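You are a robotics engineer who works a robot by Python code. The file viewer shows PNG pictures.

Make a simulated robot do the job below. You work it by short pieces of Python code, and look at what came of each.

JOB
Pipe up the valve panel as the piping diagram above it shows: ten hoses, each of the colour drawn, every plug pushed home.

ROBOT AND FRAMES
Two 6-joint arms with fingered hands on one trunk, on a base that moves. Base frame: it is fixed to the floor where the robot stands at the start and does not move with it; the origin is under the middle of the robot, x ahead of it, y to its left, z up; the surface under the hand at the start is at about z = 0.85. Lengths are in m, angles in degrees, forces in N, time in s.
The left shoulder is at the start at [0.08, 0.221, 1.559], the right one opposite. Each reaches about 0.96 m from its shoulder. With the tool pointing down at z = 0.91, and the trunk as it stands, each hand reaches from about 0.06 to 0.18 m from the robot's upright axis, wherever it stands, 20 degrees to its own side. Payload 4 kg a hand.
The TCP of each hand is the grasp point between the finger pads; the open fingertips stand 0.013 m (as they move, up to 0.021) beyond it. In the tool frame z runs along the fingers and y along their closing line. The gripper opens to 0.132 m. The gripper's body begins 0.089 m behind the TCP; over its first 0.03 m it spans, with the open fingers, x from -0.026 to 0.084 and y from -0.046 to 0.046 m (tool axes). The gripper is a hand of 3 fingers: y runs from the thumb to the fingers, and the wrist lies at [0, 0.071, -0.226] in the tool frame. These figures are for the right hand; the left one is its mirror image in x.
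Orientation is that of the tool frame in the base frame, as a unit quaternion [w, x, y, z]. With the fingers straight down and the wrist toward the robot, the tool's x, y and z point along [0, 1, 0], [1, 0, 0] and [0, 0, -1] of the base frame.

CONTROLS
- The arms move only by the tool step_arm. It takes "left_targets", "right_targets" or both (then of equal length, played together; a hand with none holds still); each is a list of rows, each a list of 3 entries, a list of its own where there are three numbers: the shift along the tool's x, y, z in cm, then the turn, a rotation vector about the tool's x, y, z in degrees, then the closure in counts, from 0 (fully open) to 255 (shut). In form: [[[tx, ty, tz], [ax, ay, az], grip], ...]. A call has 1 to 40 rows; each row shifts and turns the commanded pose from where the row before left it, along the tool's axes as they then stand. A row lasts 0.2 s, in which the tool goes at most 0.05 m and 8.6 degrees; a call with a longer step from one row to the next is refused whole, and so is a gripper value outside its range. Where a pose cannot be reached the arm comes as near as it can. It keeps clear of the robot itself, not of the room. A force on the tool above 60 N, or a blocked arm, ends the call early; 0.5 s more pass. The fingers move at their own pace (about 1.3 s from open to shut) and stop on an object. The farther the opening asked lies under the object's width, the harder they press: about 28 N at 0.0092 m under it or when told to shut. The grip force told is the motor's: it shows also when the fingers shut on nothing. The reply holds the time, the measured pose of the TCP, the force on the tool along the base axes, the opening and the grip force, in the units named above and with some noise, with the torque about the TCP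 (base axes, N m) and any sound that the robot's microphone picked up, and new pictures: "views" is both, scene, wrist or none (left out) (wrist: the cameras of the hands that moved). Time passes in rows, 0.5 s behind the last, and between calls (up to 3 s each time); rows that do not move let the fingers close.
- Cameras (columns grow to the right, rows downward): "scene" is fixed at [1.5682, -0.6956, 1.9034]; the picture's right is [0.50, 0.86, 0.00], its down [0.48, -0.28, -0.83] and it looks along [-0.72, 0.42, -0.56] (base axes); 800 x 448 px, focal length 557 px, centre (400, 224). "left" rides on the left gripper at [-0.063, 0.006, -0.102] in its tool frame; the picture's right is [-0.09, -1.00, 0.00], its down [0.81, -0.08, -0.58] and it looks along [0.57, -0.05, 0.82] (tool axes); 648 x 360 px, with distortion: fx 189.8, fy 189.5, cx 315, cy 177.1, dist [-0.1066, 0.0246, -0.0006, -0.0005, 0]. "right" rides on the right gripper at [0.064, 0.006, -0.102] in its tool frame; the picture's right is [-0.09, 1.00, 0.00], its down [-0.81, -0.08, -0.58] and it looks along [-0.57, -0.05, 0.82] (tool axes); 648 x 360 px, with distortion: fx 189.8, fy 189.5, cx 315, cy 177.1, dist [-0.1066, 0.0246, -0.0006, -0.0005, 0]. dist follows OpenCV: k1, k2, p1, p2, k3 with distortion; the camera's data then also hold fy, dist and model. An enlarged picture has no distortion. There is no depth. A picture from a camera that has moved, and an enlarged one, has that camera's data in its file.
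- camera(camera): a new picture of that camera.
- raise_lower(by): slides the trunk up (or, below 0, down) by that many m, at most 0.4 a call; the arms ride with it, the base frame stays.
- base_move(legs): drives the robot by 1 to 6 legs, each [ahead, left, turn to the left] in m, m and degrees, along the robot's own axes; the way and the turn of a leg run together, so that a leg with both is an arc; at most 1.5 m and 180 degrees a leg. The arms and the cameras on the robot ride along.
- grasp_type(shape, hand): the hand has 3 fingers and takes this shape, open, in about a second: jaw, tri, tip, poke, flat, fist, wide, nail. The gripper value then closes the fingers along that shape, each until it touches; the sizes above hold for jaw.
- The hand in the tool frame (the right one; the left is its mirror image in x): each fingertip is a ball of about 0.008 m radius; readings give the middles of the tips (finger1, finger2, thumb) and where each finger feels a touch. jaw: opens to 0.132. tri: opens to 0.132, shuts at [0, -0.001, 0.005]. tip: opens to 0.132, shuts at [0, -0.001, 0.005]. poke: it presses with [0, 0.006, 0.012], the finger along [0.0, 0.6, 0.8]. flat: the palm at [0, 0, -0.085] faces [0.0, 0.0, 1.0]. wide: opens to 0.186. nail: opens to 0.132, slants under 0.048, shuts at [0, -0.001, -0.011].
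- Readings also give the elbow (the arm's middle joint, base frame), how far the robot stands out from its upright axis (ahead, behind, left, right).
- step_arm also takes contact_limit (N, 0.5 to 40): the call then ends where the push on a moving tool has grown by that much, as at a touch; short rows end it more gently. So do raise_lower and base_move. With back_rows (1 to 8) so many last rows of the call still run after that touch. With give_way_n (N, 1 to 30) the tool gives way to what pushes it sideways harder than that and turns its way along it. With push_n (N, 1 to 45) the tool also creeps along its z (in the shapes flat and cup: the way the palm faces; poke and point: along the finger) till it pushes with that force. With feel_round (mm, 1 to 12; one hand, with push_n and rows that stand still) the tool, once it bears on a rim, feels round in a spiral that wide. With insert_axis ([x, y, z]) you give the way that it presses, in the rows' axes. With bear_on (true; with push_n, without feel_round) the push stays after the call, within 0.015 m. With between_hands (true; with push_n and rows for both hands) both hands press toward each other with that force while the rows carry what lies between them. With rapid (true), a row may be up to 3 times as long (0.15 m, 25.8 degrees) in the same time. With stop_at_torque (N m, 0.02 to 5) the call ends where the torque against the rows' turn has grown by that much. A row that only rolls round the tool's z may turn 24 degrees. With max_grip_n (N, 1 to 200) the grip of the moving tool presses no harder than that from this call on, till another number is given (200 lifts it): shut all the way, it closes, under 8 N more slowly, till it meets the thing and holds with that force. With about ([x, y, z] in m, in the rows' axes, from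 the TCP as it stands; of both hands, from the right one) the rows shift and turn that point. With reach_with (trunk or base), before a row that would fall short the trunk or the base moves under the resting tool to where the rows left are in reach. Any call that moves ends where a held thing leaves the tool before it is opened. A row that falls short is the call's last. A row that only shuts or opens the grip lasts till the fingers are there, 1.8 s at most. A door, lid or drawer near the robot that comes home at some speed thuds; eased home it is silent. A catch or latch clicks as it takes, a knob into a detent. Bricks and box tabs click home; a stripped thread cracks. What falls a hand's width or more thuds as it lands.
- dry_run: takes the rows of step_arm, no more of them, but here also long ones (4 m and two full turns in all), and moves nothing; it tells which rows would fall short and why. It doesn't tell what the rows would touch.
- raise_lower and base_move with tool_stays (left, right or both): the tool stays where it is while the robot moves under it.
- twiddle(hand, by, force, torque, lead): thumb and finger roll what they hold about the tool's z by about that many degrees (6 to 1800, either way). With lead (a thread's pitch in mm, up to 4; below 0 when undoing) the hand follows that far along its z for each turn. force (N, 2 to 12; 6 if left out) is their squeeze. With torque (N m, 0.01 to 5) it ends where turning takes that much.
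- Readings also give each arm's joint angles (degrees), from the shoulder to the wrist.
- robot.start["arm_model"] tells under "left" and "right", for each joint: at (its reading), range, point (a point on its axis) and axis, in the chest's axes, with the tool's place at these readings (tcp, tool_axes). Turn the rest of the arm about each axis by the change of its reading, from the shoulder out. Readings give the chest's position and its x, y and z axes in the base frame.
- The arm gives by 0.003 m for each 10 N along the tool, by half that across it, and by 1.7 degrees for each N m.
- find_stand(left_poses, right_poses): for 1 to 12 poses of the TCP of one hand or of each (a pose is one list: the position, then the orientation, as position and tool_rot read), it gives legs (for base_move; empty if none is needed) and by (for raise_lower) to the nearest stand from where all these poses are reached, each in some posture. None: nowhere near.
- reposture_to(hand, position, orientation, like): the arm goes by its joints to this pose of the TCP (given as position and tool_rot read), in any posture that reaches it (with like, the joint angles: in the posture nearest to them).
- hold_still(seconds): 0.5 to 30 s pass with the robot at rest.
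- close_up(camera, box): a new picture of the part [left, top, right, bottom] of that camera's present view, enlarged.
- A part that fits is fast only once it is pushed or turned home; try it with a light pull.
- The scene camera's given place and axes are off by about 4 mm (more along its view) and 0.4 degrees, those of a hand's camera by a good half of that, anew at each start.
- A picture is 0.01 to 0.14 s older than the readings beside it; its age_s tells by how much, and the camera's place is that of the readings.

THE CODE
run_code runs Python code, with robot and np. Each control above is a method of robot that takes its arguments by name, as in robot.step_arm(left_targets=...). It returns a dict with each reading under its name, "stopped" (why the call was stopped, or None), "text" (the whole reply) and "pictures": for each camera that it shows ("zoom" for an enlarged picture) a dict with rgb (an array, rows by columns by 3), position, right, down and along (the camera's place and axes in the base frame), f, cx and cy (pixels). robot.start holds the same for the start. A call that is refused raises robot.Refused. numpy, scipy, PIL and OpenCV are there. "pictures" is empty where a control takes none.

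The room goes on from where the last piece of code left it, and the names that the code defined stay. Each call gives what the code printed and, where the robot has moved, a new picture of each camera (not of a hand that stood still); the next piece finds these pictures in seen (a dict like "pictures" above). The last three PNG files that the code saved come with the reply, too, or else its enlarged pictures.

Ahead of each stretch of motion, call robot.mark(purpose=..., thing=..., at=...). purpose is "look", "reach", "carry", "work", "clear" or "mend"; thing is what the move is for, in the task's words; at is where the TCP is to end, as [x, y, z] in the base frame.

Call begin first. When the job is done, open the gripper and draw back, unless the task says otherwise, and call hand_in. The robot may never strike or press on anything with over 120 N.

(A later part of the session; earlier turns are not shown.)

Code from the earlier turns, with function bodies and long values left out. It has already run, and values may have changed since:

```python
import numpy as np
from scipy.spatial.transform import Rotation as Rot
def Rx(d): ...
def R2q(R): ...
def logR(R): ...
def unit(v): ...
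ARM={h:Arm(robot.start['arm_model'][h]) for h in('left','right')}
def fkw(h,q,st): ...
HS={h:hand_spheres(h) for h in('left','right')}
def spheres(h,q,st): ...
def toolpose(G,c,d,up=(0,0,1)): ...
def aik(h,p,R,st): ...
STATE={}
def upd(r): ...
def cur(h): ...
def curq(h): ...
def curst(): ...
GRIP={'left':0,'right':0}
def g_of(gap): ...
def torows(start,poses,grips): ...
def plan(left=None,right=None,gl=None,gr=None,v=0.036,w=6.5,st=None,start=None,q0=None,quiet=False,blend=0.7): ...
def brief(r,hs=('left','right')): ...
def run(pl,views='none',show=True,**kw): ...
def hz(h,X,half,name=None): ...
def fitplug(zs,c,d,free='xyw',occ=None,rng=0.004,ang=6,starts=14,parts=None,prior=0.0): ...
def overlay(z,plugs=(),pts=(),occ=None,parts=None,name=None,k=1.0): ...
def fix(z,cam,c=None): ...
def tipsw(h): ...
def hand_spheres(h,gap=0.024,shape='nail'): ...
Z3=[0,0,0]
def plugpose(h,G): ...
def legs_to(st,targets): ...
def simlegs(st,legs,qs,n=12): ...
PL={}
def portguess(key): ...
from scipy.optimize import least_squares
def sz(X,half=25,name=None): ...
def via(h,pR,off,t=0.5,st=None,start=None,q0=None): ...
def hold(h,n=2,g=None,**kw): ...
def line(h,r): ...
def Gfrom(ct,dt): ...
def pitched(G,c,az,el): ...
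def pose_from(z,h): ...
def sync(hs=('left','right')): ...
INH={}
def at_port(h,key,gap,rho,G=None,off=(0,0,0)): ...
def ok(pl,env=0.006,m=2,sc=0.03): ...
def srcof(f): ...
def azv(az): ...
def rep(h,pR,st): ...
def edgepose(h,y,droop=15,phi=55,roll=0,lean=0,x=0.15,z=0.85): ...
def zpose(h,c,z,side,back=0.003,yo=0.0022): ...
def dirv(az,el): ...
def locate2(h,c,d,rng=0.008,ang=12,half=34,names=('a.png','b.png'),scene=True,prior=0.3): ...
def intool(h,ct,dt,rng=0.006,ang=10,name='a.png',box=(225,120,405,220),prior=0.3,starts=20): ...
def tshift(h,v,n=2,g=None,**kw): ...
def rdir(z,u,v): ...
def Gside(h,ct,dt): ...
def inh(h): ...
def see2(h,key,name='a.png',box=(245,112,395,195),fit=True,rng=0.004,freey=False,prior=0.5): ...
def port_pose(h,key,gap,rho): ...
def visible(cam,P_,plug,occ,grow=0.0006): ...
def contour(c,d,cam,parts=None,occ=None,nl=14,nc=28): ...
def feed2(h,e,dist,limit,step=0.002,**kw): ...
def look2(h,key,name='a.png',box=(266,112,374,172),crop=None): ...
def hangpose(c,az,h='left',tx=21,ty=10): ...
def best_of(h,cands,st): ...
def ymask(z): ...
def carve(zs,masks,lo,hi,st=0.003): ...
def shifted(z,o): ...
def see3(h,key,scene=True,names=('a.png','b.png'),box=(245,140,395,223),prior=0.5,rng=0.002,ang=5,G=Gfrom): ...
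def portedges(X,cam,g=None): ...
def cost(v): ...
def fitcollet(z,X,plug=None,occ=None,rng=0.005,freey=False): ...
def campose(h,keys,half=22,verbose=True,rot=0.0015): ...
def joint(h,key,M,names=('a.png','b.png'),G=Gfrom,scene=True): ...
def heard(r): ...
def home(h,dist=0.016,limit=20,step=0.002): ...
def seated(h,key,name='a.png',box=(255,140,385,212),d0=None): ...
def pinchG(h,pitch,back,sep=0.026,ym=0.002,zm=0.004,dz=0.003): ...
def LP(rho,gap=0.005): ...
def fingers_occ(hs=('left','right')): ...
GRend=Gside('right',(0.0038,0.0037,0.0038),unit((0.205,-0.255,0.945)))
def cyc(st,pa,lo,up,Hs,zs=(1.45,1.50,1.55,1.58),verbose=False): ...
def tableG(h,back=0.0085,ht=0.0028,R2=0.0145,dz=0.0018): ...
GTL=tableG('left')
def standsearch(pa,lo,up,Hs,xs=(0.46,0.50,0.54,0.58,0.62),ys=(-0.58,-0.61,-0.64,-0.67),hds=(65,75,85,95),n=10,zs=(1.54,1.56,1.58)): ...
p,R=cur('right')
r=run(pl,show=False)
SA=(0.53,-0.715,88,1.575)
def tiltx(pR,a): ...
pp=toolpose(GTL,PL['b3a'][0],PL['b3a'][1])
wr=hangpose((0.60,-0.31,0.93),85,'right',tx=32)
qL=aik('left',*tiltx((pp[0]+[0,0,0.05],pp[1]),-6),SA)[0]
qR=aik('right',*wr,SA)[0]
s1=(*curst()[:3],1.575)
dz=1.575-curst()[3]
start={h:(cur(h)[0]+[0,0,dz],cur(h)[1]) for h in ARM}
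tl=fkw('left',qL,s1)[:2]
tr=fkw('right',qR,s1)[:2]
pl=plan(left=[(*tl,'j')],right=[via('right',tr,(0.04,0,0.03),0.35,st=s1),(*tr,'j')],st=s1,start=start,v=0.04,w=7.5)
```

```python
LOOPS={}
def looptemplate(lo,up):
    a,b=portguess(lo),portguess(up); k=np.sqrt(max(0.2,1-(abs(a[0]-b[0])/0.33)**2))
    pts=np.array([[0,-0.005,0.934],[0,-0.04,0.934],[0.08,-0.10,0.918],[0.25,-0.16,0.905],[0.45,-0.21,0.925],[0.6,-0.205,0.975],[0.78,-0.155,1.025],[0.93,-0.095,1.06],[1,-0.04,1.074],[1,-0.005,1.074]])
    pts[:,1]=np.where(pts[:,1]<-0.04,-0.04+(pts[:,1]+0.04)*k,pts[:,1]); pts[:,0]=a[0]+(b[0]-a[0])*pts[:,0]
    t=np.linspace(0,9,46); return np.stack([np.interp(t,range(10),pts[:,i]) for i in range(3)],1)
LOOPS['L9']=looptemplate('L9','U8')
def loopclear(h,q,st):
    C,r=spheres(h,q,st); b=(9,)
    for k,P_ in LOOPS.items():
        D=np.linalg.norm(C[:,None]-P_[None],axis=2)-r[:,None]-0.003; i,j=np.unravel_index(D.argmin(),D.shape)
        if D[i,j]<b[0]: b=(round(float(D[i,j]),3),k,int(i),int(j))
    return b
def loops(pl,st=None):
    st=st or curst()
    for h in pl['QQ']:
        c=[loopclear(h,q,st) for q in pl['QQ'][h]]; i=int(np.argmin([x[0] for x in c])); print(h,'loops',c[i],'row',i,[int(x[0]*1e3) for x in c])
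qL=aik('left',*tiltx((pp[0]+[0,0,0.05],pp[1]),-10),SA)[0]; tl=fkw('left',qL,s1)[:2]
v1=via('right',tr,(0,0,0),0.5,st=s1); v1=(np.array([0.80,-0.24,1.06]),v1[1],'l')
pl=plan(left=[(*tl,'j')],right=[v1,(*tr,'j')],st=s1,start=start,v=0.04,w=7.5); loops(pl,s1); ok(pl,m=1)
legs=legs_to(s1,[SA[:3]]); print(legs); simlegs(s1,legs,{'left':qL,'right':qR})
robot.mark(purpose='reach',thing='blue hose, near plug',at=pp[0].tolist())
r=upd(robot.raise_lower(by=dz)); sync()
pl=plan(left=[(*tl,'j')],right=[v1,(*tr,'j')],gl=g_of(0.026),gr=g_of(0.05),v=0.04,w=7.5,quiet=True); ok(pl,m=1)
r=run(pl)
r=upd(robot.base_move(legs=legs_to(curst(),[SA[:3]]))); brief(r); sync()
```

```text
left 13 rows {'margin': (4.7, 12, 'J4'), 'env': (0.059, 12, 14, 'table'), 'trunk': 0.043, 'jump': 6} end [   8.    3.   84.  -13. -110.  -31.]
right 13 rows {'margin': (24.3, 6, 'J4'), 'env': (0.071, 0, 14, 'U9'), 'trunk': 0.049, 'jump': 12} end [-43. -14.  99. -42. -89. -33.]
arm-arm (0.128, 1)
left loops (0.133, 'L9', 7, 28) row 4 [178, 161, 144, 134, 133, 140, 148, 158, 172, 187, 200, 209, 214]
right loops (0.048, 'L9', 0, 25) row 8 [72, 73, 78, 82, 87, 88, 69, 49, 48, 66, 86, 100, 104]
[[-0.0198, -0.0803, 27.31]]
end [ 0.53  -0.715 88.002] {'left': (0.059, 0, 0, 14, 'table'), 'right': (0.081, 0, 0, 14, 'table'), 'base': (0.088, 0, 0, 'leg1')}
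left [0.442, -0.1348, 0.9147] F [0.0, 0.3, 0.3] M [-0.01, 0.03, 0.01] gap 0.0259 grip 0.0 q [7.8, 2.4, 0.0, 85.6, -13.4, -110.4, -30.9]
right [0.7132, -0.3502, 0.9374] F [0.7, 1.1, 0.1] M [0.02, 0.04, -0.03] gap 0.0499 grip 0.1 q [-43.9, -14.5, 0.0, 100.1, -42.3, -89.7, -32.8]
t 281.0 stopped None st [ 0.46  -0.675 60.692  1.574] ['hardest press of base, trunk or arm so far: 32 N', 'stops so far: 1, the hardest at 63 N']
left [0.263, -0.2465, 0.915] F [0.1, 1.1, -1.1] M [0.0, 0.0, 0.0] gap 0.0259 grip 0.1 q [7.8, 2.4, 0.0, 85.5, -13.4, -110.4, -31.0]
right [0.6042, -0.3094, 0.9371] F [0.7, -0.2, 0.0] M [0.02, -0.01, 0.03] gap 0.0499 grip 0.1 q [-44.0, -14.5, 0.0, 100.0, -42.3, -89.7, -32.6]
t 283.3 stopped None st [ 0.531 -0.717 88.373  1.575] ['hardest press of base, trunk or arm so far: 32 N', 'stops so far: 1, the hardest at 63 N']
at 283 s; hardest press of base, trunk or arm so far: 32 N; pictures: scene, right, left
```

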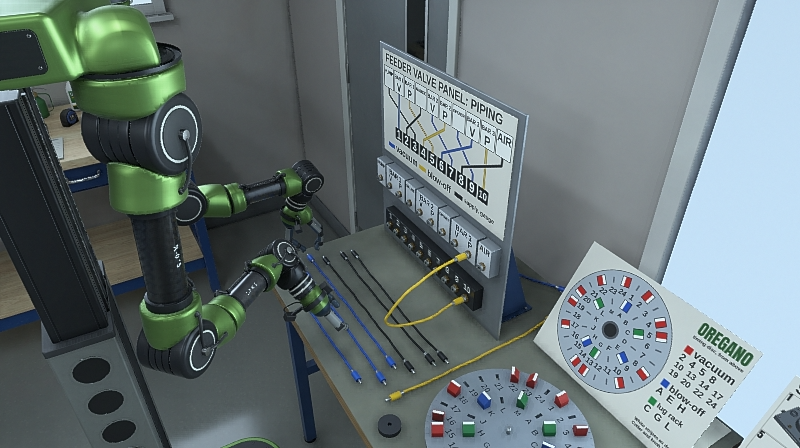

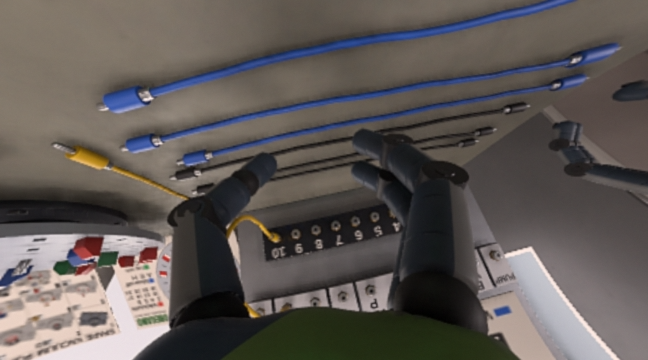

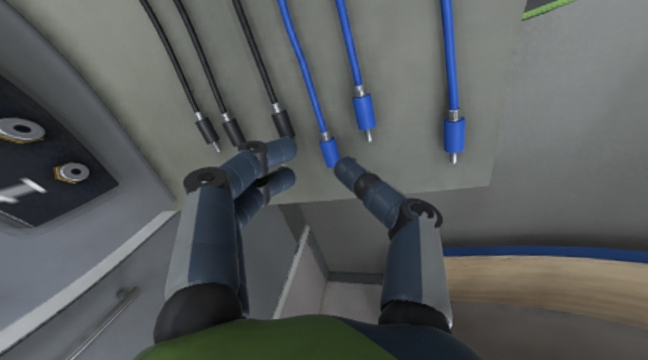

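```python
def ontable(h,c,d,rng=0.006,ang=6,half=30,name='a.png',zc=0.8575):
    zraw=hz(h,c,half); p,R=pose_from(zraw,h); STATE[h+'_position']=p.tolist(); STATE[h+'_tool_rot']=R2q(R).tolist(); z=fix(zraw,h); occ=fingers_occ((h,))
    c_,d_,s_=fitplug([z],(c[0],c[1],zc),unit([d[0],d[1],0]),'xyw',occ=occ,rng=rng,ang=ang,starts=20)
    c2,d2,s2=fitplug([z],c_,d_,'xyzw',occ=occ,rng=0.001,ang=1,starts=6)
    print('plug',c_,d_,round(s_,2),'| free z',c2,round(s2,2))
    if name: overlay(z,[(c_,d_)],occ=occ,name=name)
    return c_,d_
cA,dA=ontable('left',*PL['b3a'])
pp=toolpose(GTL,cA,dA)
pl=plan(left=[(pp[0]+[0,0,0.016],pp[1],'l')],gl=g_of(0.024),v=0.015,w=4); ok(pl,m=1)
r=run(pl,show=False); line('left',r)
cA,dA=ontable('left',cA,dA,rng=0.003,ang=3,name='b.png')
```

```text
plug [ 0.2501 -0.2432  0.8575] [-0.9996 -0.0287  0.    ] 0.64 | free z [ 0.2489 -0.2424  0.8548] 0.67
left 5 rows {'margin': (3.8, 3, 'J4'), 'env': (0.029, 4, 14, 'table'), 'trunk': 0.11, 'jump': 6} end [   5.   11.   68.  -16. -111.  -28.]
arm-arm (0.159, 4)
left t 284.7 F [-0.6, -0.3, 0.8] M [0.01, 0.02, -0.02] gap 0.0241 grip 0.1 tips [[-0.0127, 0.02, 0.0052], [0.0124, 0.0208, 0.0044], [0.0003, -0.0214, 0.0044]] touch None  []
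plug [ 0.2482 -0.2435  0.8575] [-0.9998 -0.0201  0.    ] 0.6 | free z [ 0.2468 -0.2429  0.855 ] 0.66
at 285 s; hardest press of base, trunk or arm so far: 32 N; pictures: scene, left, a.png, b.png
```

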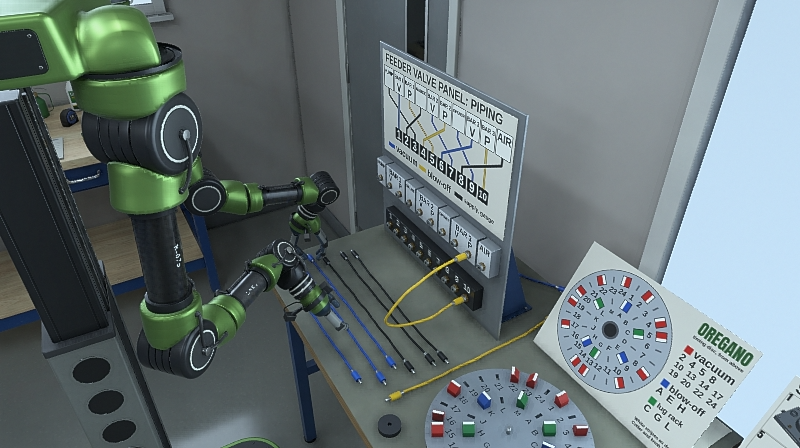

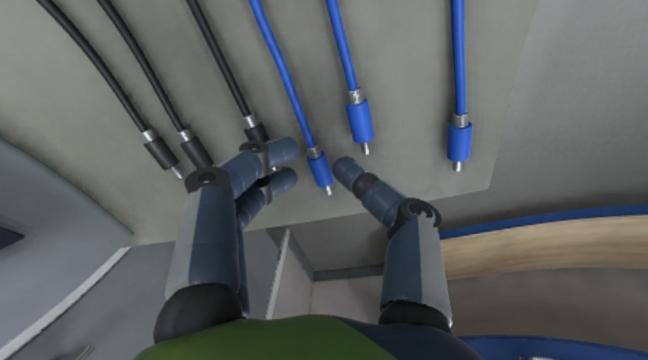

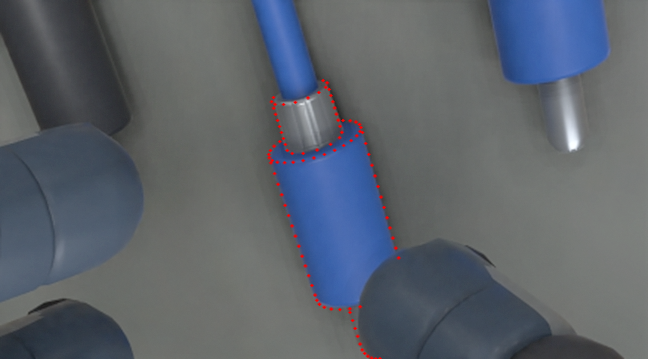

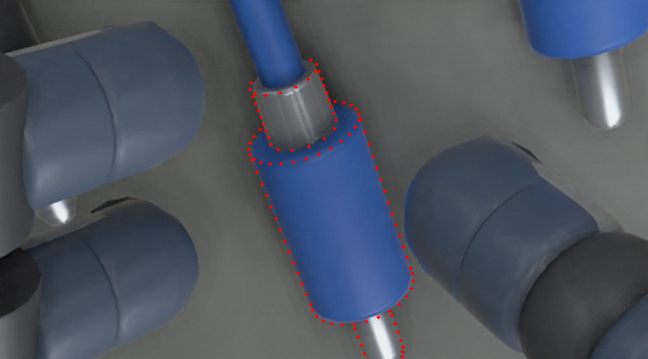

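```python
cA=cA+[-0.0006,0.0002,0]; pp=toolpose(GTL,cA,dA)
pl=plan(left=[(pp[0]+[0,0,0.008],pp[1],'l'),(pp[0]+[0,0,-0.007],pp[1],'l')],v=0.004,w=4,quiet=True)
r=run(pl,contact_limit=2.0,show=False); line('left',r); sync(('left',)); print(tipsw('left'))
r=hold('left',3,push_n=3); line('left',r); sync(('left',)); print(tipsw('left'),cur('left')[0],pp[0])
ct0,dt0=-GTL[0].T@GTL[1],GTL[0][0]; print(ct0*1e3,dt0)
ct,dt,_=intool('left',ct0,dt0,rng=0.003,ang=4,box=(250,130,390,208))
```

```text
left t 286.6 F [0.3, -0.2, 0.4] M [-0.03, 0.0, -0.01] gap 0.0252 grip 0.2 tips [[-0.0127, 0.02, 0.0052], [0.0124, 0.0208, 0.0044], [0.0003, -0.0214, 0.0044]] touch [None, None, [0.0001, -0.0231, 0.0137]] stopped in row 7 (left hand): the force on the tool changed by as much []
[[ 0.2824 -0.2308  0.8634]
 [ 0.2596 -0.2202  0.8642]
 [ 0.2541 -0.2637  0.8616]]
left t 287.6 F [-0.61, 0.0, 2.56] M [-0.1, 0.02, 0.03] gap 0.0239 grip 0.1 tips [[-0.0127, 0.02, 0.0052], [0.0124, 0.0208, 0.0044], [-0.0009, -0.0203, 0.0038]] touch [None, None, [-0.0005, -0.0222, 0.0155]]  []
[[ 0.2819 -0.231   0.8618]
 [ 0.2591 -0.2205  0.8627]
 [ 0.2552 -0.2635  0.8609]] [ 0.2622 -0.2447  0.8659] [ 0.2617 -0.2453  0.8646]
[13.7412 -4.1928  6.8547] [ 0.9107 -0.412  -0.0281]
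left in tool [14.4 -3.9 10.5] dir [ 0.915 -0.403 -0.005] score 0.69
at 288 s; hardest press of base, trunk or arm so far: 32 N; pictures: scene, left, a.png
```

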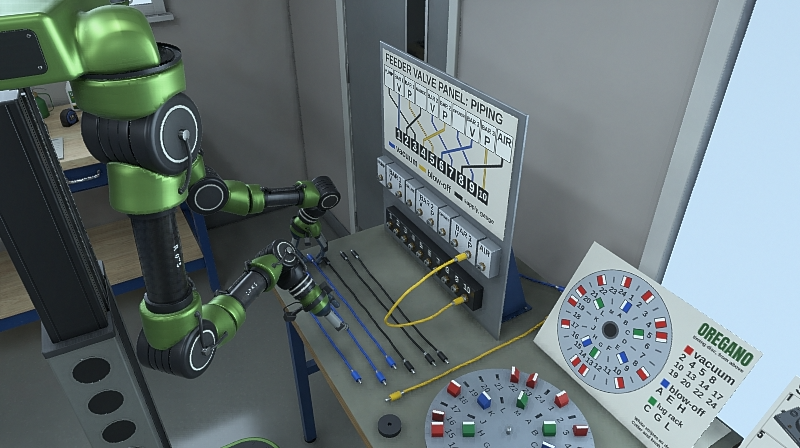

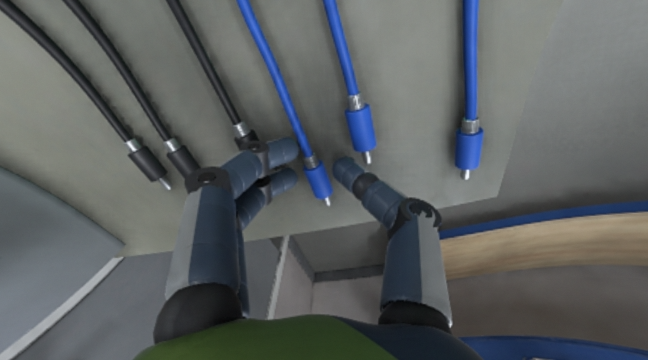

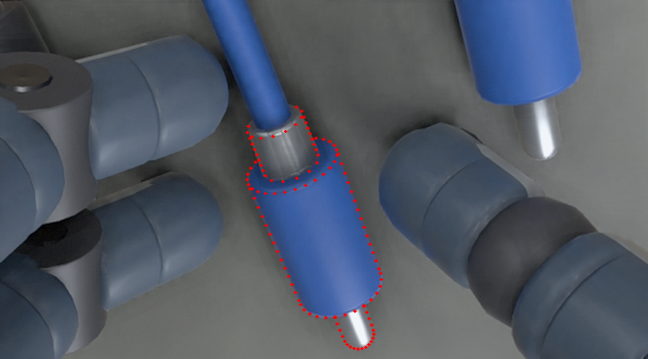

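```python
r=upd(robot.step_arm(left_targets=[[[0,0,0],[1.2,0,0],g_of(0.021)],[[0,0,0],[1.2,0,0],g_of(0.019)],[Z3,Z3,g_of(0.019)],[Z3,Z3,g_of(0.019)]],push_n=4,about=[0,-0.021,0.012])); GRIP['left']=g_of(0.019); line('left',r)
r=hold('left',1,255,push_n=4,max_grip_n=9); line('left',r); sync(('left',)); print(tipsw('left'))
ct,dt,_=intool('left',ct0+[0,0,0.002],dt0,rng=0.003,ang=10,box=(250,130,390,208))
```

```text
left t 289.1 F [0.52, 0.86, 4.07] M [-0.09, -0.01, 0.0] gap 0.0175 grip 0.1 tips [[-0.0112, 0.0176, 0.0054], [0.0121, 0.0174, 0.006], [-0.0002, -0.018, 0.004]] touch [None, None, [-0.0023, -0.0186, 0.0148]]  []
left t 290.4 F [1.0, 0.7, 2.8] M [0.0, -0.08, 0.0] gap 0.0038 grip 6.1 tips [[-0.0121, 0.0058, 0.0068], [0.0113, 0.0119, 0.0062], [0.0005, -0.0158, 0.0048]] touch [[-0.0126, 0.0052, 0.0157], [0.0113, 0.0046, 0.006], [0.0017, -0.0107, 0.0056]]  []
[[ 0.277  -0.2437  0.8587]
 [ 0.2579 -0.2289  0.8596]
 [ 0.2569 -0.2586  0.8603]]
left in tool [15.2 -0.7 11. ] dir [ 0.981 -0.116  0.156] score 0.39
at 291 s; hardest press of base, trunk or arm so far: 32 N; pictures: scene, left, a.png
```

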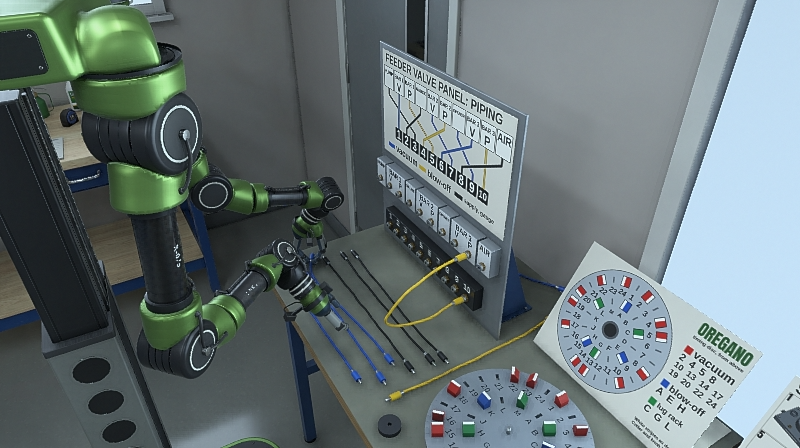

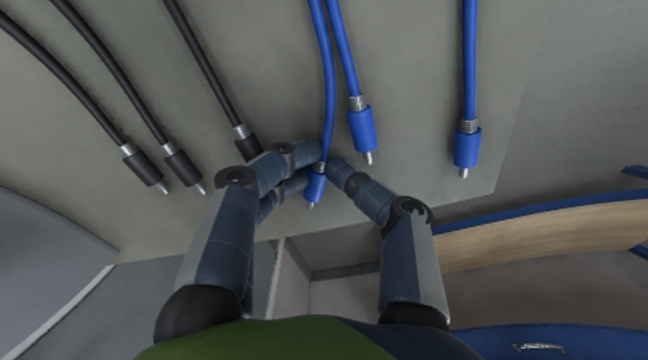

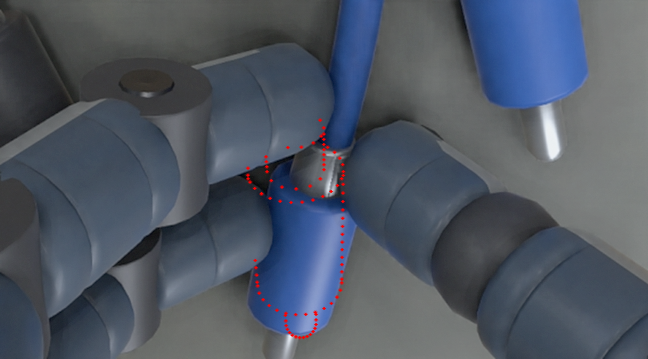

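```python
r=hold('left',1); line('left',r)
ct,dt,_=intool('left',(0.0165,-0.001,0.009),(0.96,0.27,0),rng=0.004,ang=8,box=(250,140,390,218))
p,R=cur('left'); print(p+R@ct,R@dt)
for t in STATE['left_fingertips']:
    e=np.array(t)-ct; print('axial',round(e@dt*1e3,1),'radial',((e-dt*(e@dt))*1e3).round(1))
```

```text
left t 291.5 F [0.15, 0.56, 2.28] M [-0.02, 0.0, 0.0] gap 0.0055 grip 7.1 tips [[-0.0116, 0.0044, 0.006], [0.0113, 0.0119, 0.0062], [-0.0002, -0.0151, 0.0041]] touch [None, [0.0114, 0.0062, 0.0067], [0.0024, -0.01, 0.0058]]  []
left in tool [16.4 -1.6  8.4] dir [0.996 0.087 0.018] score 0.64
[ 0.2481 -0.2381  0.8561] [-0.8814  0.4723 -0.0093]
axial -27.4 radial [-0.7  8.3 -1.9]
axial -4.0 radial [-1.2 13.8 -2.1]
axial -17.8 radial [  1.1 -12.   -4. ]
at 292 s; hardest press of base, trunk or arm so far: 32 N; pictures: scene, a.png
```

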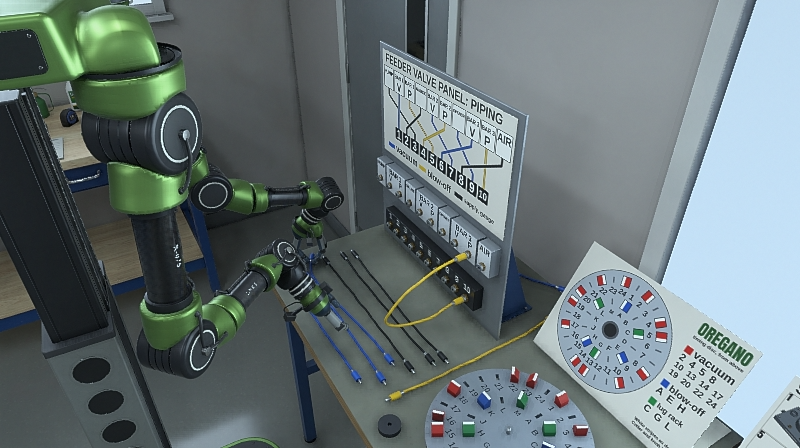

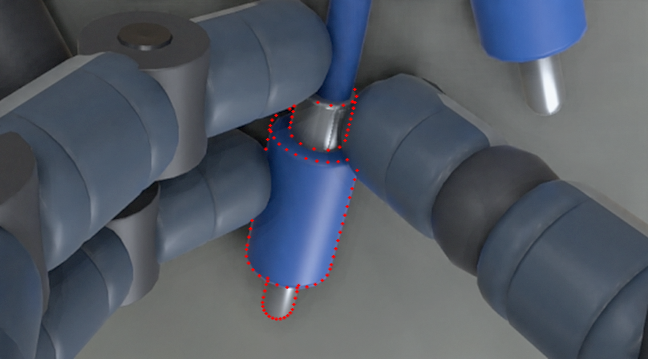

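```python
robot.mark(purpose='reach',thing='blue hose, near plug',at=(p+R@np.array([0.016,0,0])).tolist())
r=upd(robot.step_arm(left_targets=[[[0,0,-0.15],Z3,g_of(0.021)]])); GRIP['left']=g_of(0.021); r=hold('left',1)
ct,dt,_=intool('left',ct,dt,rng=0.003,ang=6,box=(250,140,390,218),name=None)
yaw=np.degrees(np.arctan2(dt[1],dt[0])); v=np.array([ct[0]-0.0008,ct[1]+0.0005,0])
rows=[[(v*100/3).tolist(),[0,0,yaw/3],GRIP['left']]]*3
r=upd(robot.step_arm(left_targets=rows)); line('left',r)
r=hold('left',4,g_of(0.019),push_n=3); line('left',r)
ct,dt,_=intool('left',(0.0008,-0.0005,0.008),(1,0,0),rng=0.003,ang=6,box=(250,120,390,198))
```

```text
left in tool [20.7 -5.9  9.9] dir [ 0.985 -0.172  0.019] score 0.68
left t 293.7 F [0.1, -0.4, -0.9] M [0.0, 0.0, -0.01] gap 0.0217 grip 0.0 tips [[-0.012, 0.0179, 0.0048], [0.0116, 0.0186, 0.0053], [-0.0001, -0.0194, 0.0047]] touch None  []
left t 295.2 F [0.6, 0.22, 2.23] M [-0.06, 0.01, 0.03] gap 0.019 grip 0.1 tips [[-0.0116, 0.017, 0.0057], [0.0124, 0.0166, 0.0049], [-0.0001, -0.0167, 0.0033]] touch [None, None, [0.001, -0.0184, 0.0148]]  []
left in tool [ 1.  -0.5  8.8] dir [ 0.999 -0.034  0.017] score 0.71
at 295 s; hardest press of base, trunk or arm so far: 32 N; pictures: scene, left, a.png
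```

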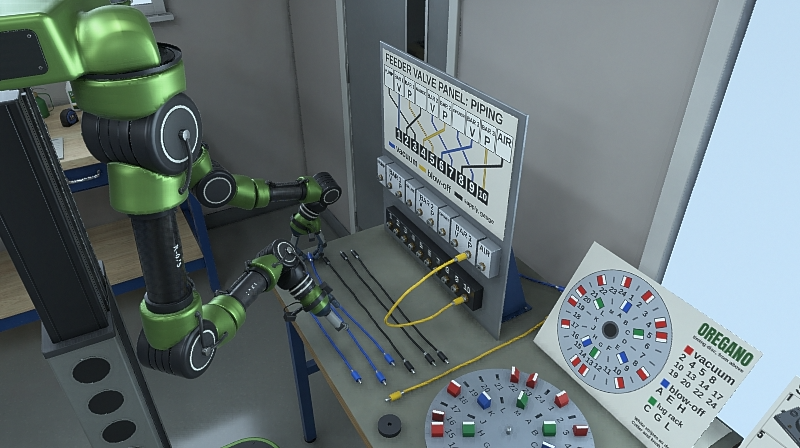

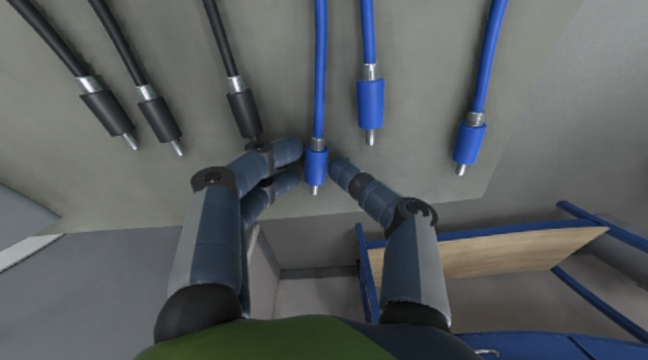

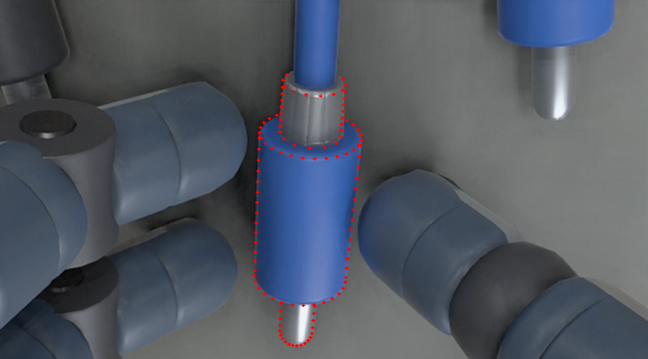

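```python
r=hold('left',1,255,push_n=3,max_grip_n=9); line('left',r)
ct,dt,_=intool('left',(0.001,-0.0005,0.008),(1,0,0),rng=0.002,ang=5,box=(250,120,390,198))
sync(('left',)); p,R=cur('left')
robot.mark(purpose='carry',thing='blue hose, lifted by its near plug',at=[0.52,-0.24,1.35])
Rn=Rot.from_rotvec(np.radians(5)*np.array([0,1,0])).as_matrix()@R
pl=plan(left=[(p+[0.002,0,0.025],Rn,'l')],v=0.008,w=2); ok(pl,m=0.5,env=-0.01)
r=run(pl,show=False); line('left',r)
ct,dt,_=intool('left',ct,dt,rng=0.003,ang=8,box=(250,120,390,198),name='b.png')
```

```text
left t 296.2 F [-0.2, -1.1, 2.6] M [-0.04, 0.03, 0.01] gap 0.0106 grip 8.6 tips [[-0.0123, 0.0131, 0.0046], [0.0117, 0.0133, 0.0053], [0.0002, -0.0139, 0.0044]] touch [[-0.0108, 0.0066, 0.0061], [0.0112, 0.006, 0.0052], [0.0004, -0.0084, 0.0055]]  []
left in tool [ 1.1 -0.7  9.1] dir [ 1.    -0.003  0.006] score 0.63
left 6 rows {'margin': (-0.7, 5, 'J4'), 'env': (0.015, 0, 7, 'table'), 'trunk': 0.167, 'jump': 2} end [   6.   14.   65.  -16. -116.  -18.]
arm-arm (0.159, 5)
Traceback (most recent call last):
  File "code159", line 6, in <module>
    pl=plan(left=[(p+[0.002,0,0.025],Rn,'l')],v=0.008,w=2); ok(pl,m=0.5,env=-0.01)
                                                            ~~^^^^^^^^^^^^^^^^^^^^
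  File "code65", line 5, in ok
    for h in pl['rows']: assert pl['rep'][h]['env'][0]>env and pl['rep'][h]['margin'][0]>m and pl['rep'][h]['jump']<25,pl['rep']
                                ^^^^^^^^^^^^^^^^^^^^^^^^^^^^^^^^^^^^^^^^^^^^^^^^^^^^^^^^^^^^^^^^^^^^^^^^^^^^^^^^^^^^^^
AssertionError: {'left': {'margin': (-0.7, 5, 'J4'), 'env': (0.015, 0, 7, 'table'), 'trunk': 0.167, 'jump': 2}}
at 296 s; hardest press of base, trunk or arm so far: 32 N; pictures: scene, left, a.png
```

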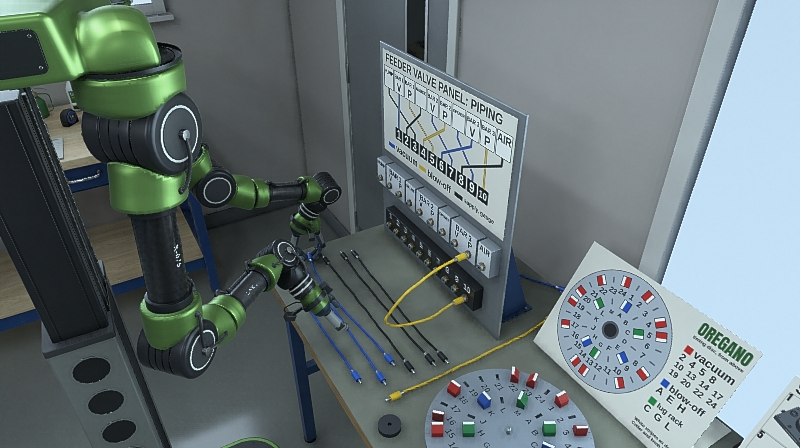

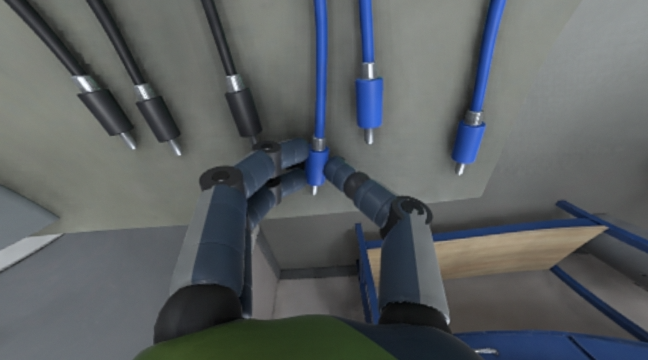

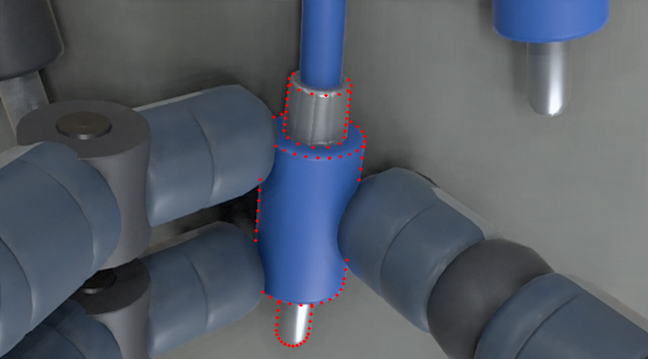

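```python
Rn=Rot.from_rotvec(np.radians(6)*np.array([0,1,0])).as_matrix()@R@Rx(-7)
pl=plan(left=[(p+[0.003,0,0.03],Rn,'l')],v=0.008,w=2); ok(pl,m=0.5,env=-0.01)
r=run(pl,show=False); line('left',r)
ct,dt,_=intool('left',ct,dt,rng=0.003,ang=8,box=(250,120,390,198),name='b.png')
```

```text
left 7 rows {'margin': (2.5, 5, 'J4'), 'env': (0.015, 0, 7, 'table'), 'trunk': 0.136, 'jump': 3} end [   6.    8.   74.  -16. -112.  -18.]
arm-arm (0.162, 3)
left t 298.0 F [0.1, 0.4, 0.4] M [0.02, 0.0, 0.0] gap 0.01 grip 9.5 tips [[-0.0124, 0.0126, 0.0067], [0.0117, 0.0133, 0.0053], [0.0002, -0.0139, 0.0044]] touch [[-0.0126, 0.0068, 0.005], [0.0111, 0.0067, 0.0049], [-0.0002, -0.0067, 0.0048]]  []
left in tool [ 1.9 -0.7 10.7] dir [ 1.    -0.006 -0.027] score 0.63
at 298 s; hardest press of base, trunk or arm so far: 32 N; pictures: scene, left, b.png
```

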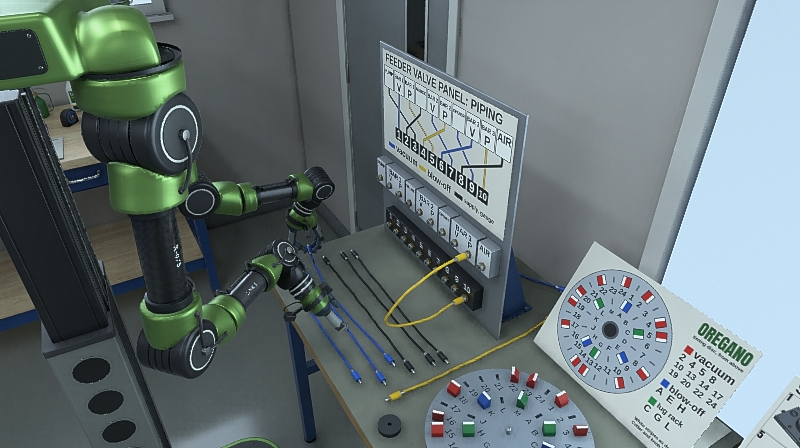

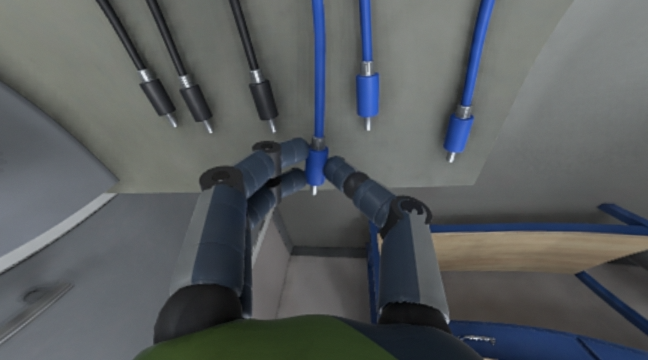

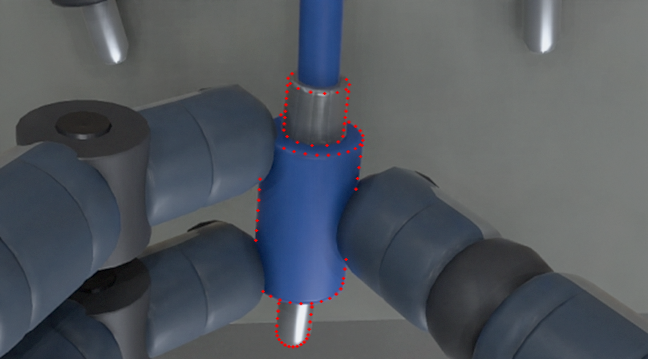

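```python
INH['left']=Gfrom(np.array([0.0003,-0.0006,0.0075]),unit([1,-0.005,-0.02])); HS['left']=hand_spheres('left',0.011,'jaw')
zref=robot.close_up(camera='left',box=[250,120,390,198])['pictures']['zoom']
sync(); G=INH['left']; H=np.array([0.52,-0.24])
top=pitched(G,(*H,1.335),98,75)
pl=plan(left=[via('left',top,(-0.03,0,0.0),0.5),(top[0],top[1],'j')],v=0.04,w=6.5)
def plugtrace(pl,h,step=2):
    for p_,R_ in pl['poses'][h][::step]:
        F=R_@INH[h][0].T; c=p_-F@INH[h][1]; print(c.round(3),'d',F[:,0].round(2))
plugtrace(pl,'left')
```

```text
left 19 rows {'margin': (2.4, 0, 'J4'), 'env': (0.047, 0, 14, 'table'), 'trunk': 0.049, 'jump': 5} end [ -58.    5.  125.  -93. -112.  -50.]
arm-arm (0.067, 13)
[ 0.245 -0.239  0.891] d [-0.96  0.24  0.13]
[ 0.257 -0.214  0.92 ] d [-0.9   0.37  0.24]
[ 0.277 -0.188  0.96 ] d [-0.79  0.49  0.38]
[ 0.304 -0.166  1.008] d [-0.65  0.57  0.51]
[ 0.336 -0.152  1.064] d [-0.49  0.6   0.64]
[ 0.38  -0.148  1.125] d [-0.33  0.57  0.75]
[ 0.428 -0.158  1.186] d [-0.21  0.51  0.83]
[ 0.471 -0.182  1.247] d [-0.11  0.42  0.9 ]
[ 0.506 -0.218  1.306] d [-0.05  0.31  0.95]
[ 0.52  -0.24   1.335] d [-0.04  0.26  0.97]
at 298 s; hardest press of base, trunk or arm so far: 32 N; pictures: 654_zoom.png
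```

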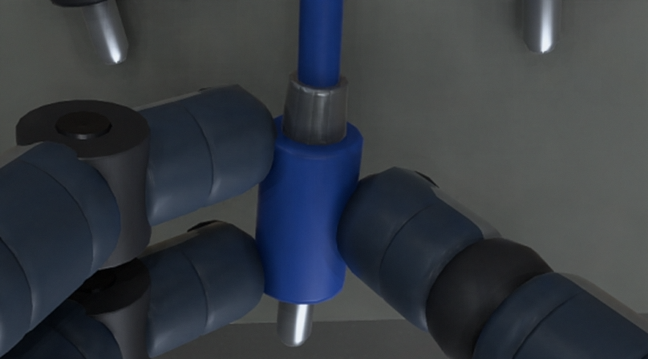

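```python
def liftpath(h,H,zt,az,el,bulge=0.0,n=6,st=None):
    st=st or curst(); G=INH[h]; top=pitched(G,(*H,zt),az,el); q0=curq(h); q1=aik(h,top[0],top[1],st)[0]; c0=plugpose(h,G)[0]; c1=np.r_[H,zt]; W=[]
    for t in np.linspace(0,1,n+1)[1:]:
        R_=fkw(h,q0+(q1-q0)*t,st)[1]; c=c0+(c1-c0)*np.array([t**1.25,t,t])+[0,bulge*np.sin(np.pi*t),0]; F=R_@G[0].T; W.append((c+F@G[1],R_,'l'))
    return W
for az,bu in((90,0.02),(92,0.035)):
    pl=plan(left=liftpath('left',H,1.335,az,75,bu),v=0.04,w=6.5)
    print([np.round(q).astype(int).tolist() for q in pl['QQ']['left'][::3]])
```

```text
left 18 rows {'margin': (-0.5, 4, 'J4'), 'env': (0.049, 0, 14, 'table'), 'trunk': 0.044, 'jump': 6} end [ -58.    1.  131.  -88. -106.  -51.]
arm-arm (0.084, 13)
[[5, 8, 76, -17, -113, -19], [-4, 1, 93, -28, -115, -26], [-15, -3, 108, -40, -115, -33], [-28, -6, 119, -54, -114, -38], [-42, -6, 127, -69, -111, -44], [-54, -1, 130, -83, -107, -49]]
left 18 rows {'margin': (-0.6, 5, 'J4'), 'env': (0.049, 0, 14, 'table'), 'trunk': 0.045, 'jump': 6} end [ -58.    2.  129.  -89. -107.  -51.]
arm-arm (0.087, 13)
[[5, 8, 76, -17, -113, -19], [-4, 3, 92, -28, -115, -26], [-15, -1, 105, -41, -115, -33], [-27, -4, 116, -55, -114, -39], [-41, -4, 125, -70, -111, -44], [-54, 0, 129, -85, -109, -49]]
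at 298 s; hardest press of base, trunk or arm so far: 32 N; pictures: none, as the robot has not moved
```

```python
def wristik(h,G,c,qw,q0,st):
    def f(v):
        p_,R_=fkw(h,np.r_[v,qw],st)[:2]; return (p_-(R_@G[0].T)@G[1]-c)*1e3
    s=least_squares(f,q0[:3]); q=np.r_[s.x,qw]; return q,fkw(h,q,st)[:2]
def liftpath(h,H,zt,az,el,bulge=0.0,n=7,st=None):
    st=st or curst(); G=INH[h]; top=pitched(G,(*H,zt),az,el); q0=curq(h); q1=aik(h,top[0],top[1],st)[0]; c0=plugpose(h,G)[0]; c1=np.r_[H,zt]; W=[]; q=q0
    for t in np.linspace(0,1,n+1)[1:]:
        qw=(q0+(q1-q0)*t)[3:]; qw[1]+=5*np.sin(np.pi*t**0.6); c=c0+(c1-c0)*np.array([t**1.25,t,t])+[0,bulge*np.sin(np.pi*t),0]
        q,pR=wristik(h,G,c,qw,q,st); W.append((*pR,'l'))
    return W
pl=plan(left=liftpath('left',H,1.33,90,75,0.015),v=0.04,w=6.5); ok(pl,m=1.5); plugtrace(pl,'left',3)
r=run(pl,show=False); line('left',r)
ct,dt,_=intool('left',ct,dt,rng=0.003,ang=8,box=(250,120,390,198),name='b.png')
z=sz((0.56,-0.24,0.89),35,'a.png')
```

```text
left 19 rows {'margin': (2.4, 0, 'J4'), 'env': (0.048, 0, 14, 'table'), 'trunk': 0.042, 'jump': 7} end [ -58.    0.  130.  -87. -106.  -50.]
arm-arm (0.083, 11)
[ 0.246 -0.242  0.892] d [-0.96  0.24  0.13]
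[ 0.264 -0.237  0.941] d [-0.87  0.38  0.3 ]
[ 0.297 -0.231  1.006] d [-0.71  0.51  0.49]
[ 0.344 -0.227  1.083] d [-0.48  0.57  0.67]
[ 0.404 -0.228  1.173] d [-0.23  0.52  0.82]
[ 0.473 -0.234  1.268] d [-0.06  0.37  0.93]
[ 0.52 -0.24  1.33] d [-0.    0.26  0.97]
left t 302.4 F [-0.3, -0.2, 0.2] M [-0.01, 0.02, -0.01] gap 0.0104 grip 8.8 tips [[-0.0125, 0.0124, 0.0054], [0.0131, 0.0124, 0.0051], [0.0002, -0.0139, 0.0044]] touch [[-0.011, 0.0057, 0.0053], [0.0116, 0.0071, 0.0053], [-0.0001, -0.0066, 0.0057]]  []
left in tool [ 1.5 -0.9 10.1] dir [1.    0.001 0.019] score 0.73
at 303 s; hardest press of base, trunk or arm so far: 32 N; pictures: scene, left, b.png, a.png
```

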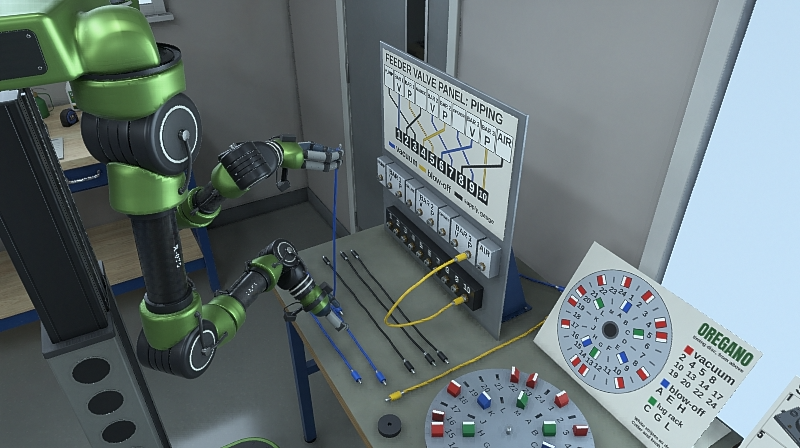

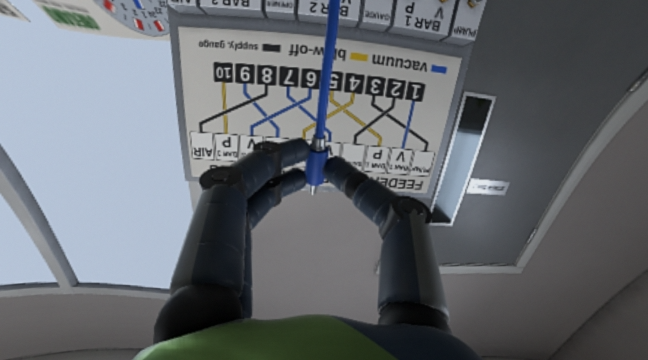

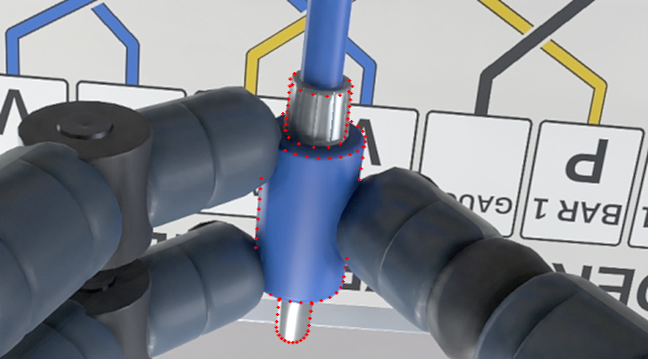

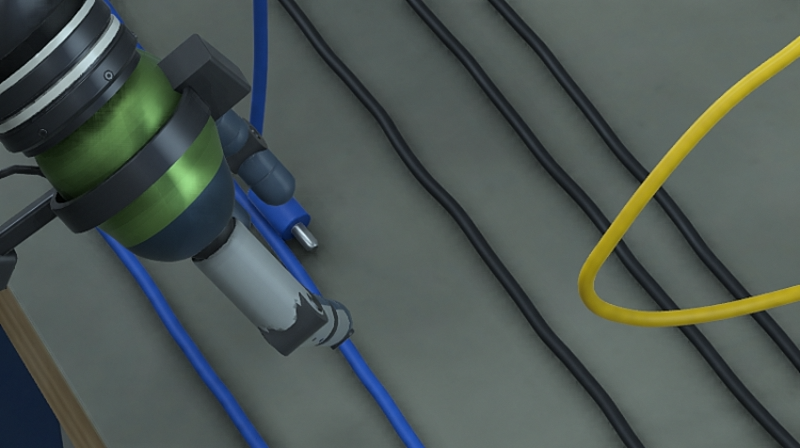

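```python
sync(); p,R=cur('left'); c,d,F=plugpose('left',INH['left']); print(c)
H=np.array([0.535,-0.245]); dv=np.r_[H+[0,0.006],1.3705]-c
gp=hangpose((*H,0.8795),85,'right'); print(rep('right',gp,curst()))
pre=(gp[0]+[0.003,-0.045,0.012],gp[1],'l')
pl=plan(left=[(p+dv,R,'l')],right=[pre],v=0.02,w=3); ok(pl); loops(pl)
def stretch(pl,h,start,n):
    """same straight way for hand h, in n rows that slow down to the end"""
    p0,R0=start; p1,R1=pl['end'][h]; u=1-(1-np.arange(1,n+1)/n)**1.8; rv=logR(R1@R0.T)
    return [(p0+(p1-p0)*t,Rot.from_rotvec(rv*t).as_matrix()@R0) for t in u]
n=12; rows={h:torows(cur(h),stretch(pl,h,cur(h),n),[GRIP[h]]*n) for h in ARM}
robot.mark(purpose='reach',thing='blue hose, hanging plug',at=gp[0].tolist())
r=run(dict(rows=rows),show=False); line('right',r); sync()
cB=np.r_[H,0.8795]
for k in range(3):
    zq=fix(hz('right',cB,34),'right'); occ=fingers_occ(('right',)); c_,d_,s_=fitplug([zq],cB,(0,0,-1),'xyz',occ=occ,rng=0.012,ang=6,starts=16); print(c_,round(s_,2))
overlay(zq,[(c_,d_)],occ=occ,name='a.png')
```

```text
[ 0.5208 -0.2421  1.3313]
[-40, 6, 73, -35, -88, -37] m26/J4 env 0.029 table tr 0.07
left 6 rows {'margin': (8.6, 5, 'J4'), 'env': (0.285, 5, 0, 'panel'), 'trunk': 0.044, 'jump': 2} end [ -59.    6.  132.  -90. -106.  -57.]
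right 6 rows {'margin': (22.1, 5, 'J4'), 'env': (0.041, 5, 14, 'table'), 'trunk': 0.05, 'jump': 4} end [-44.  -0.  83. -34. -93. -36.]
arm-arm (0.105, 0)
left loops (0.338, 'L9', 7, 35) row 0 [338, 342, 347, 353, 357, 359]
right loops (0.109, 'L9', 14, 20) row 0 [109, 113, 117, 120, 124, 126]
right t 305.2 F [-0.2, -0.5, -0.2] M [-0.02, -0.02, 0.04] gap 0.0499 grip 0.1 tips [[0.0124, 0.0331, 0.005], [-0.0122, 0.0332, 0.0052], [-0.0002, -0.0338, 0.0039]] touch None  []
[ 0.5327 -0.259   0.8786] 0.69
[ 0.5327 -0.2589  0.8786] 0.69
[ 0.5327 -0.2589  0.8786] 0.68
at 307 s; hardest press of base, trunk or arm so far: 32 N; pictures: scene, right, left, a.png
```

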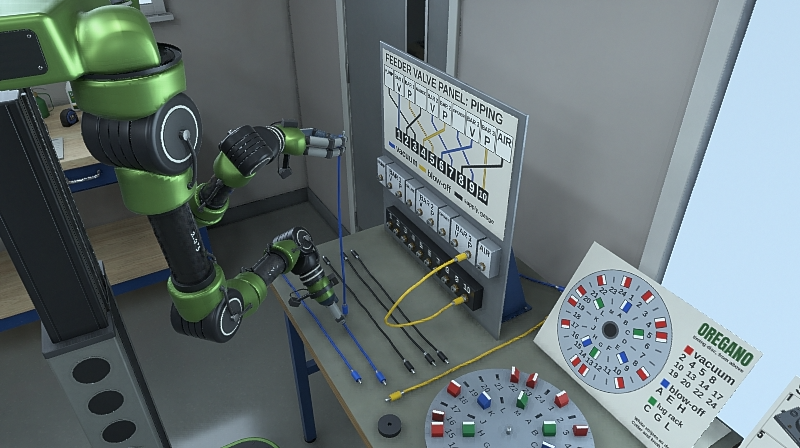

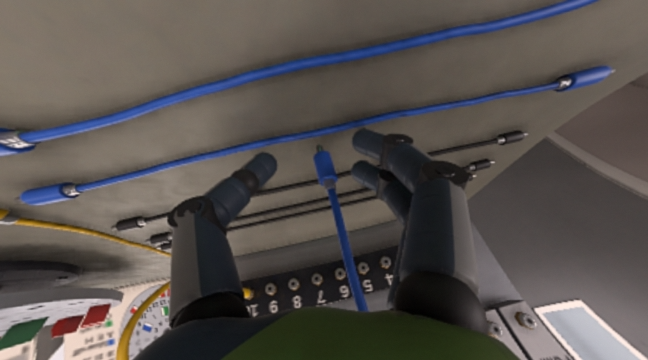

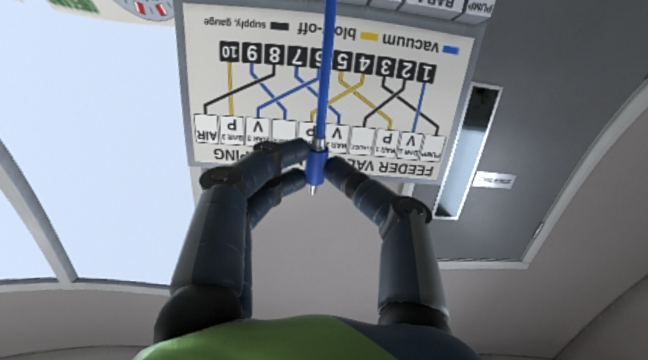

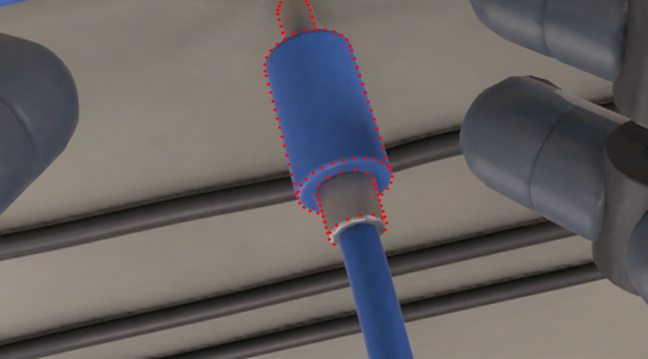

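```python
v=campose('right',['L7','L6','L5','L4','L3'],half=30)
v2=campose('left',['U5','U4','U3','U2','U6'],half=30)
zs=fix(sz(c_,16),'scene'); zq=fix(hz('right',c_,34),'right')
for off in(np.zeros(3),v[:3]*1e-3):
    c2,d2,s2=fitplug([zq,shifted(zs,-off)],c_,(0,0,-1),'xyzwp',occ=occ,rng=0.005,ang=5,starts=20); print(c2,d2,s2)
overlay(shifted(zs,-off),[(c2,d2)],name='a.png'); overlay(zq,[(c2,d2)],occ=occ,name='b.png')
```

```text
[('L7', [-1.9, -1.2], np.float64(0.86)), ('L6', [-1.9, -1.0], np.float64(0.91)), ('L5', [-1.8, -0.9], np.float64(0.91)), ('L4', [-1.8, -0.9], np.float64(0.88)), ('L3', [-1.9, -0.8], np.float64(0.85))]
right panel shift mm [-1.9  0.3 -1. ] rot mrad [-0.   0.8 -0. ] sd [0.6 0.8 0.6] rms 0.24
[]
code135:20: RuntimeWarning: Mean of empty slice.
  print([(k,(o*1e3).round(1)[[0,2]].tolist(),round(s_,2)) for k,z,uv,o,s_ in obs]); print(h,'panel shift mm',s.x[:3].round(1),'rot mrad',s.x[3:].round(1),'sd',sd[:3].round(1),'rms',np.sqrt((s.fun[:-6]**2).mean()).round(2))
numpy/_core/_methods.py:144: RuntimeWarning: invalid value encountered in scalar divide
  ret = ret.dtype.type(ret / rcount)
left panel shift mm [0. 0. 0.] rot mrad [0. 0. 0.] sd [8. 8. 8.] rms nan
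[ 0.5326 -0.2594  0.8789] [-0.0144  0.0003 -0.9999] 0.6871755588214625
[ 0.5326 -0.2599  0.8794] [-0.0159  0.0069 -0.9999] 0.6626545543776308
at 307 s; hardest press of base, trunk or arm so far: 32 N; pictures: a.png, b.png
```

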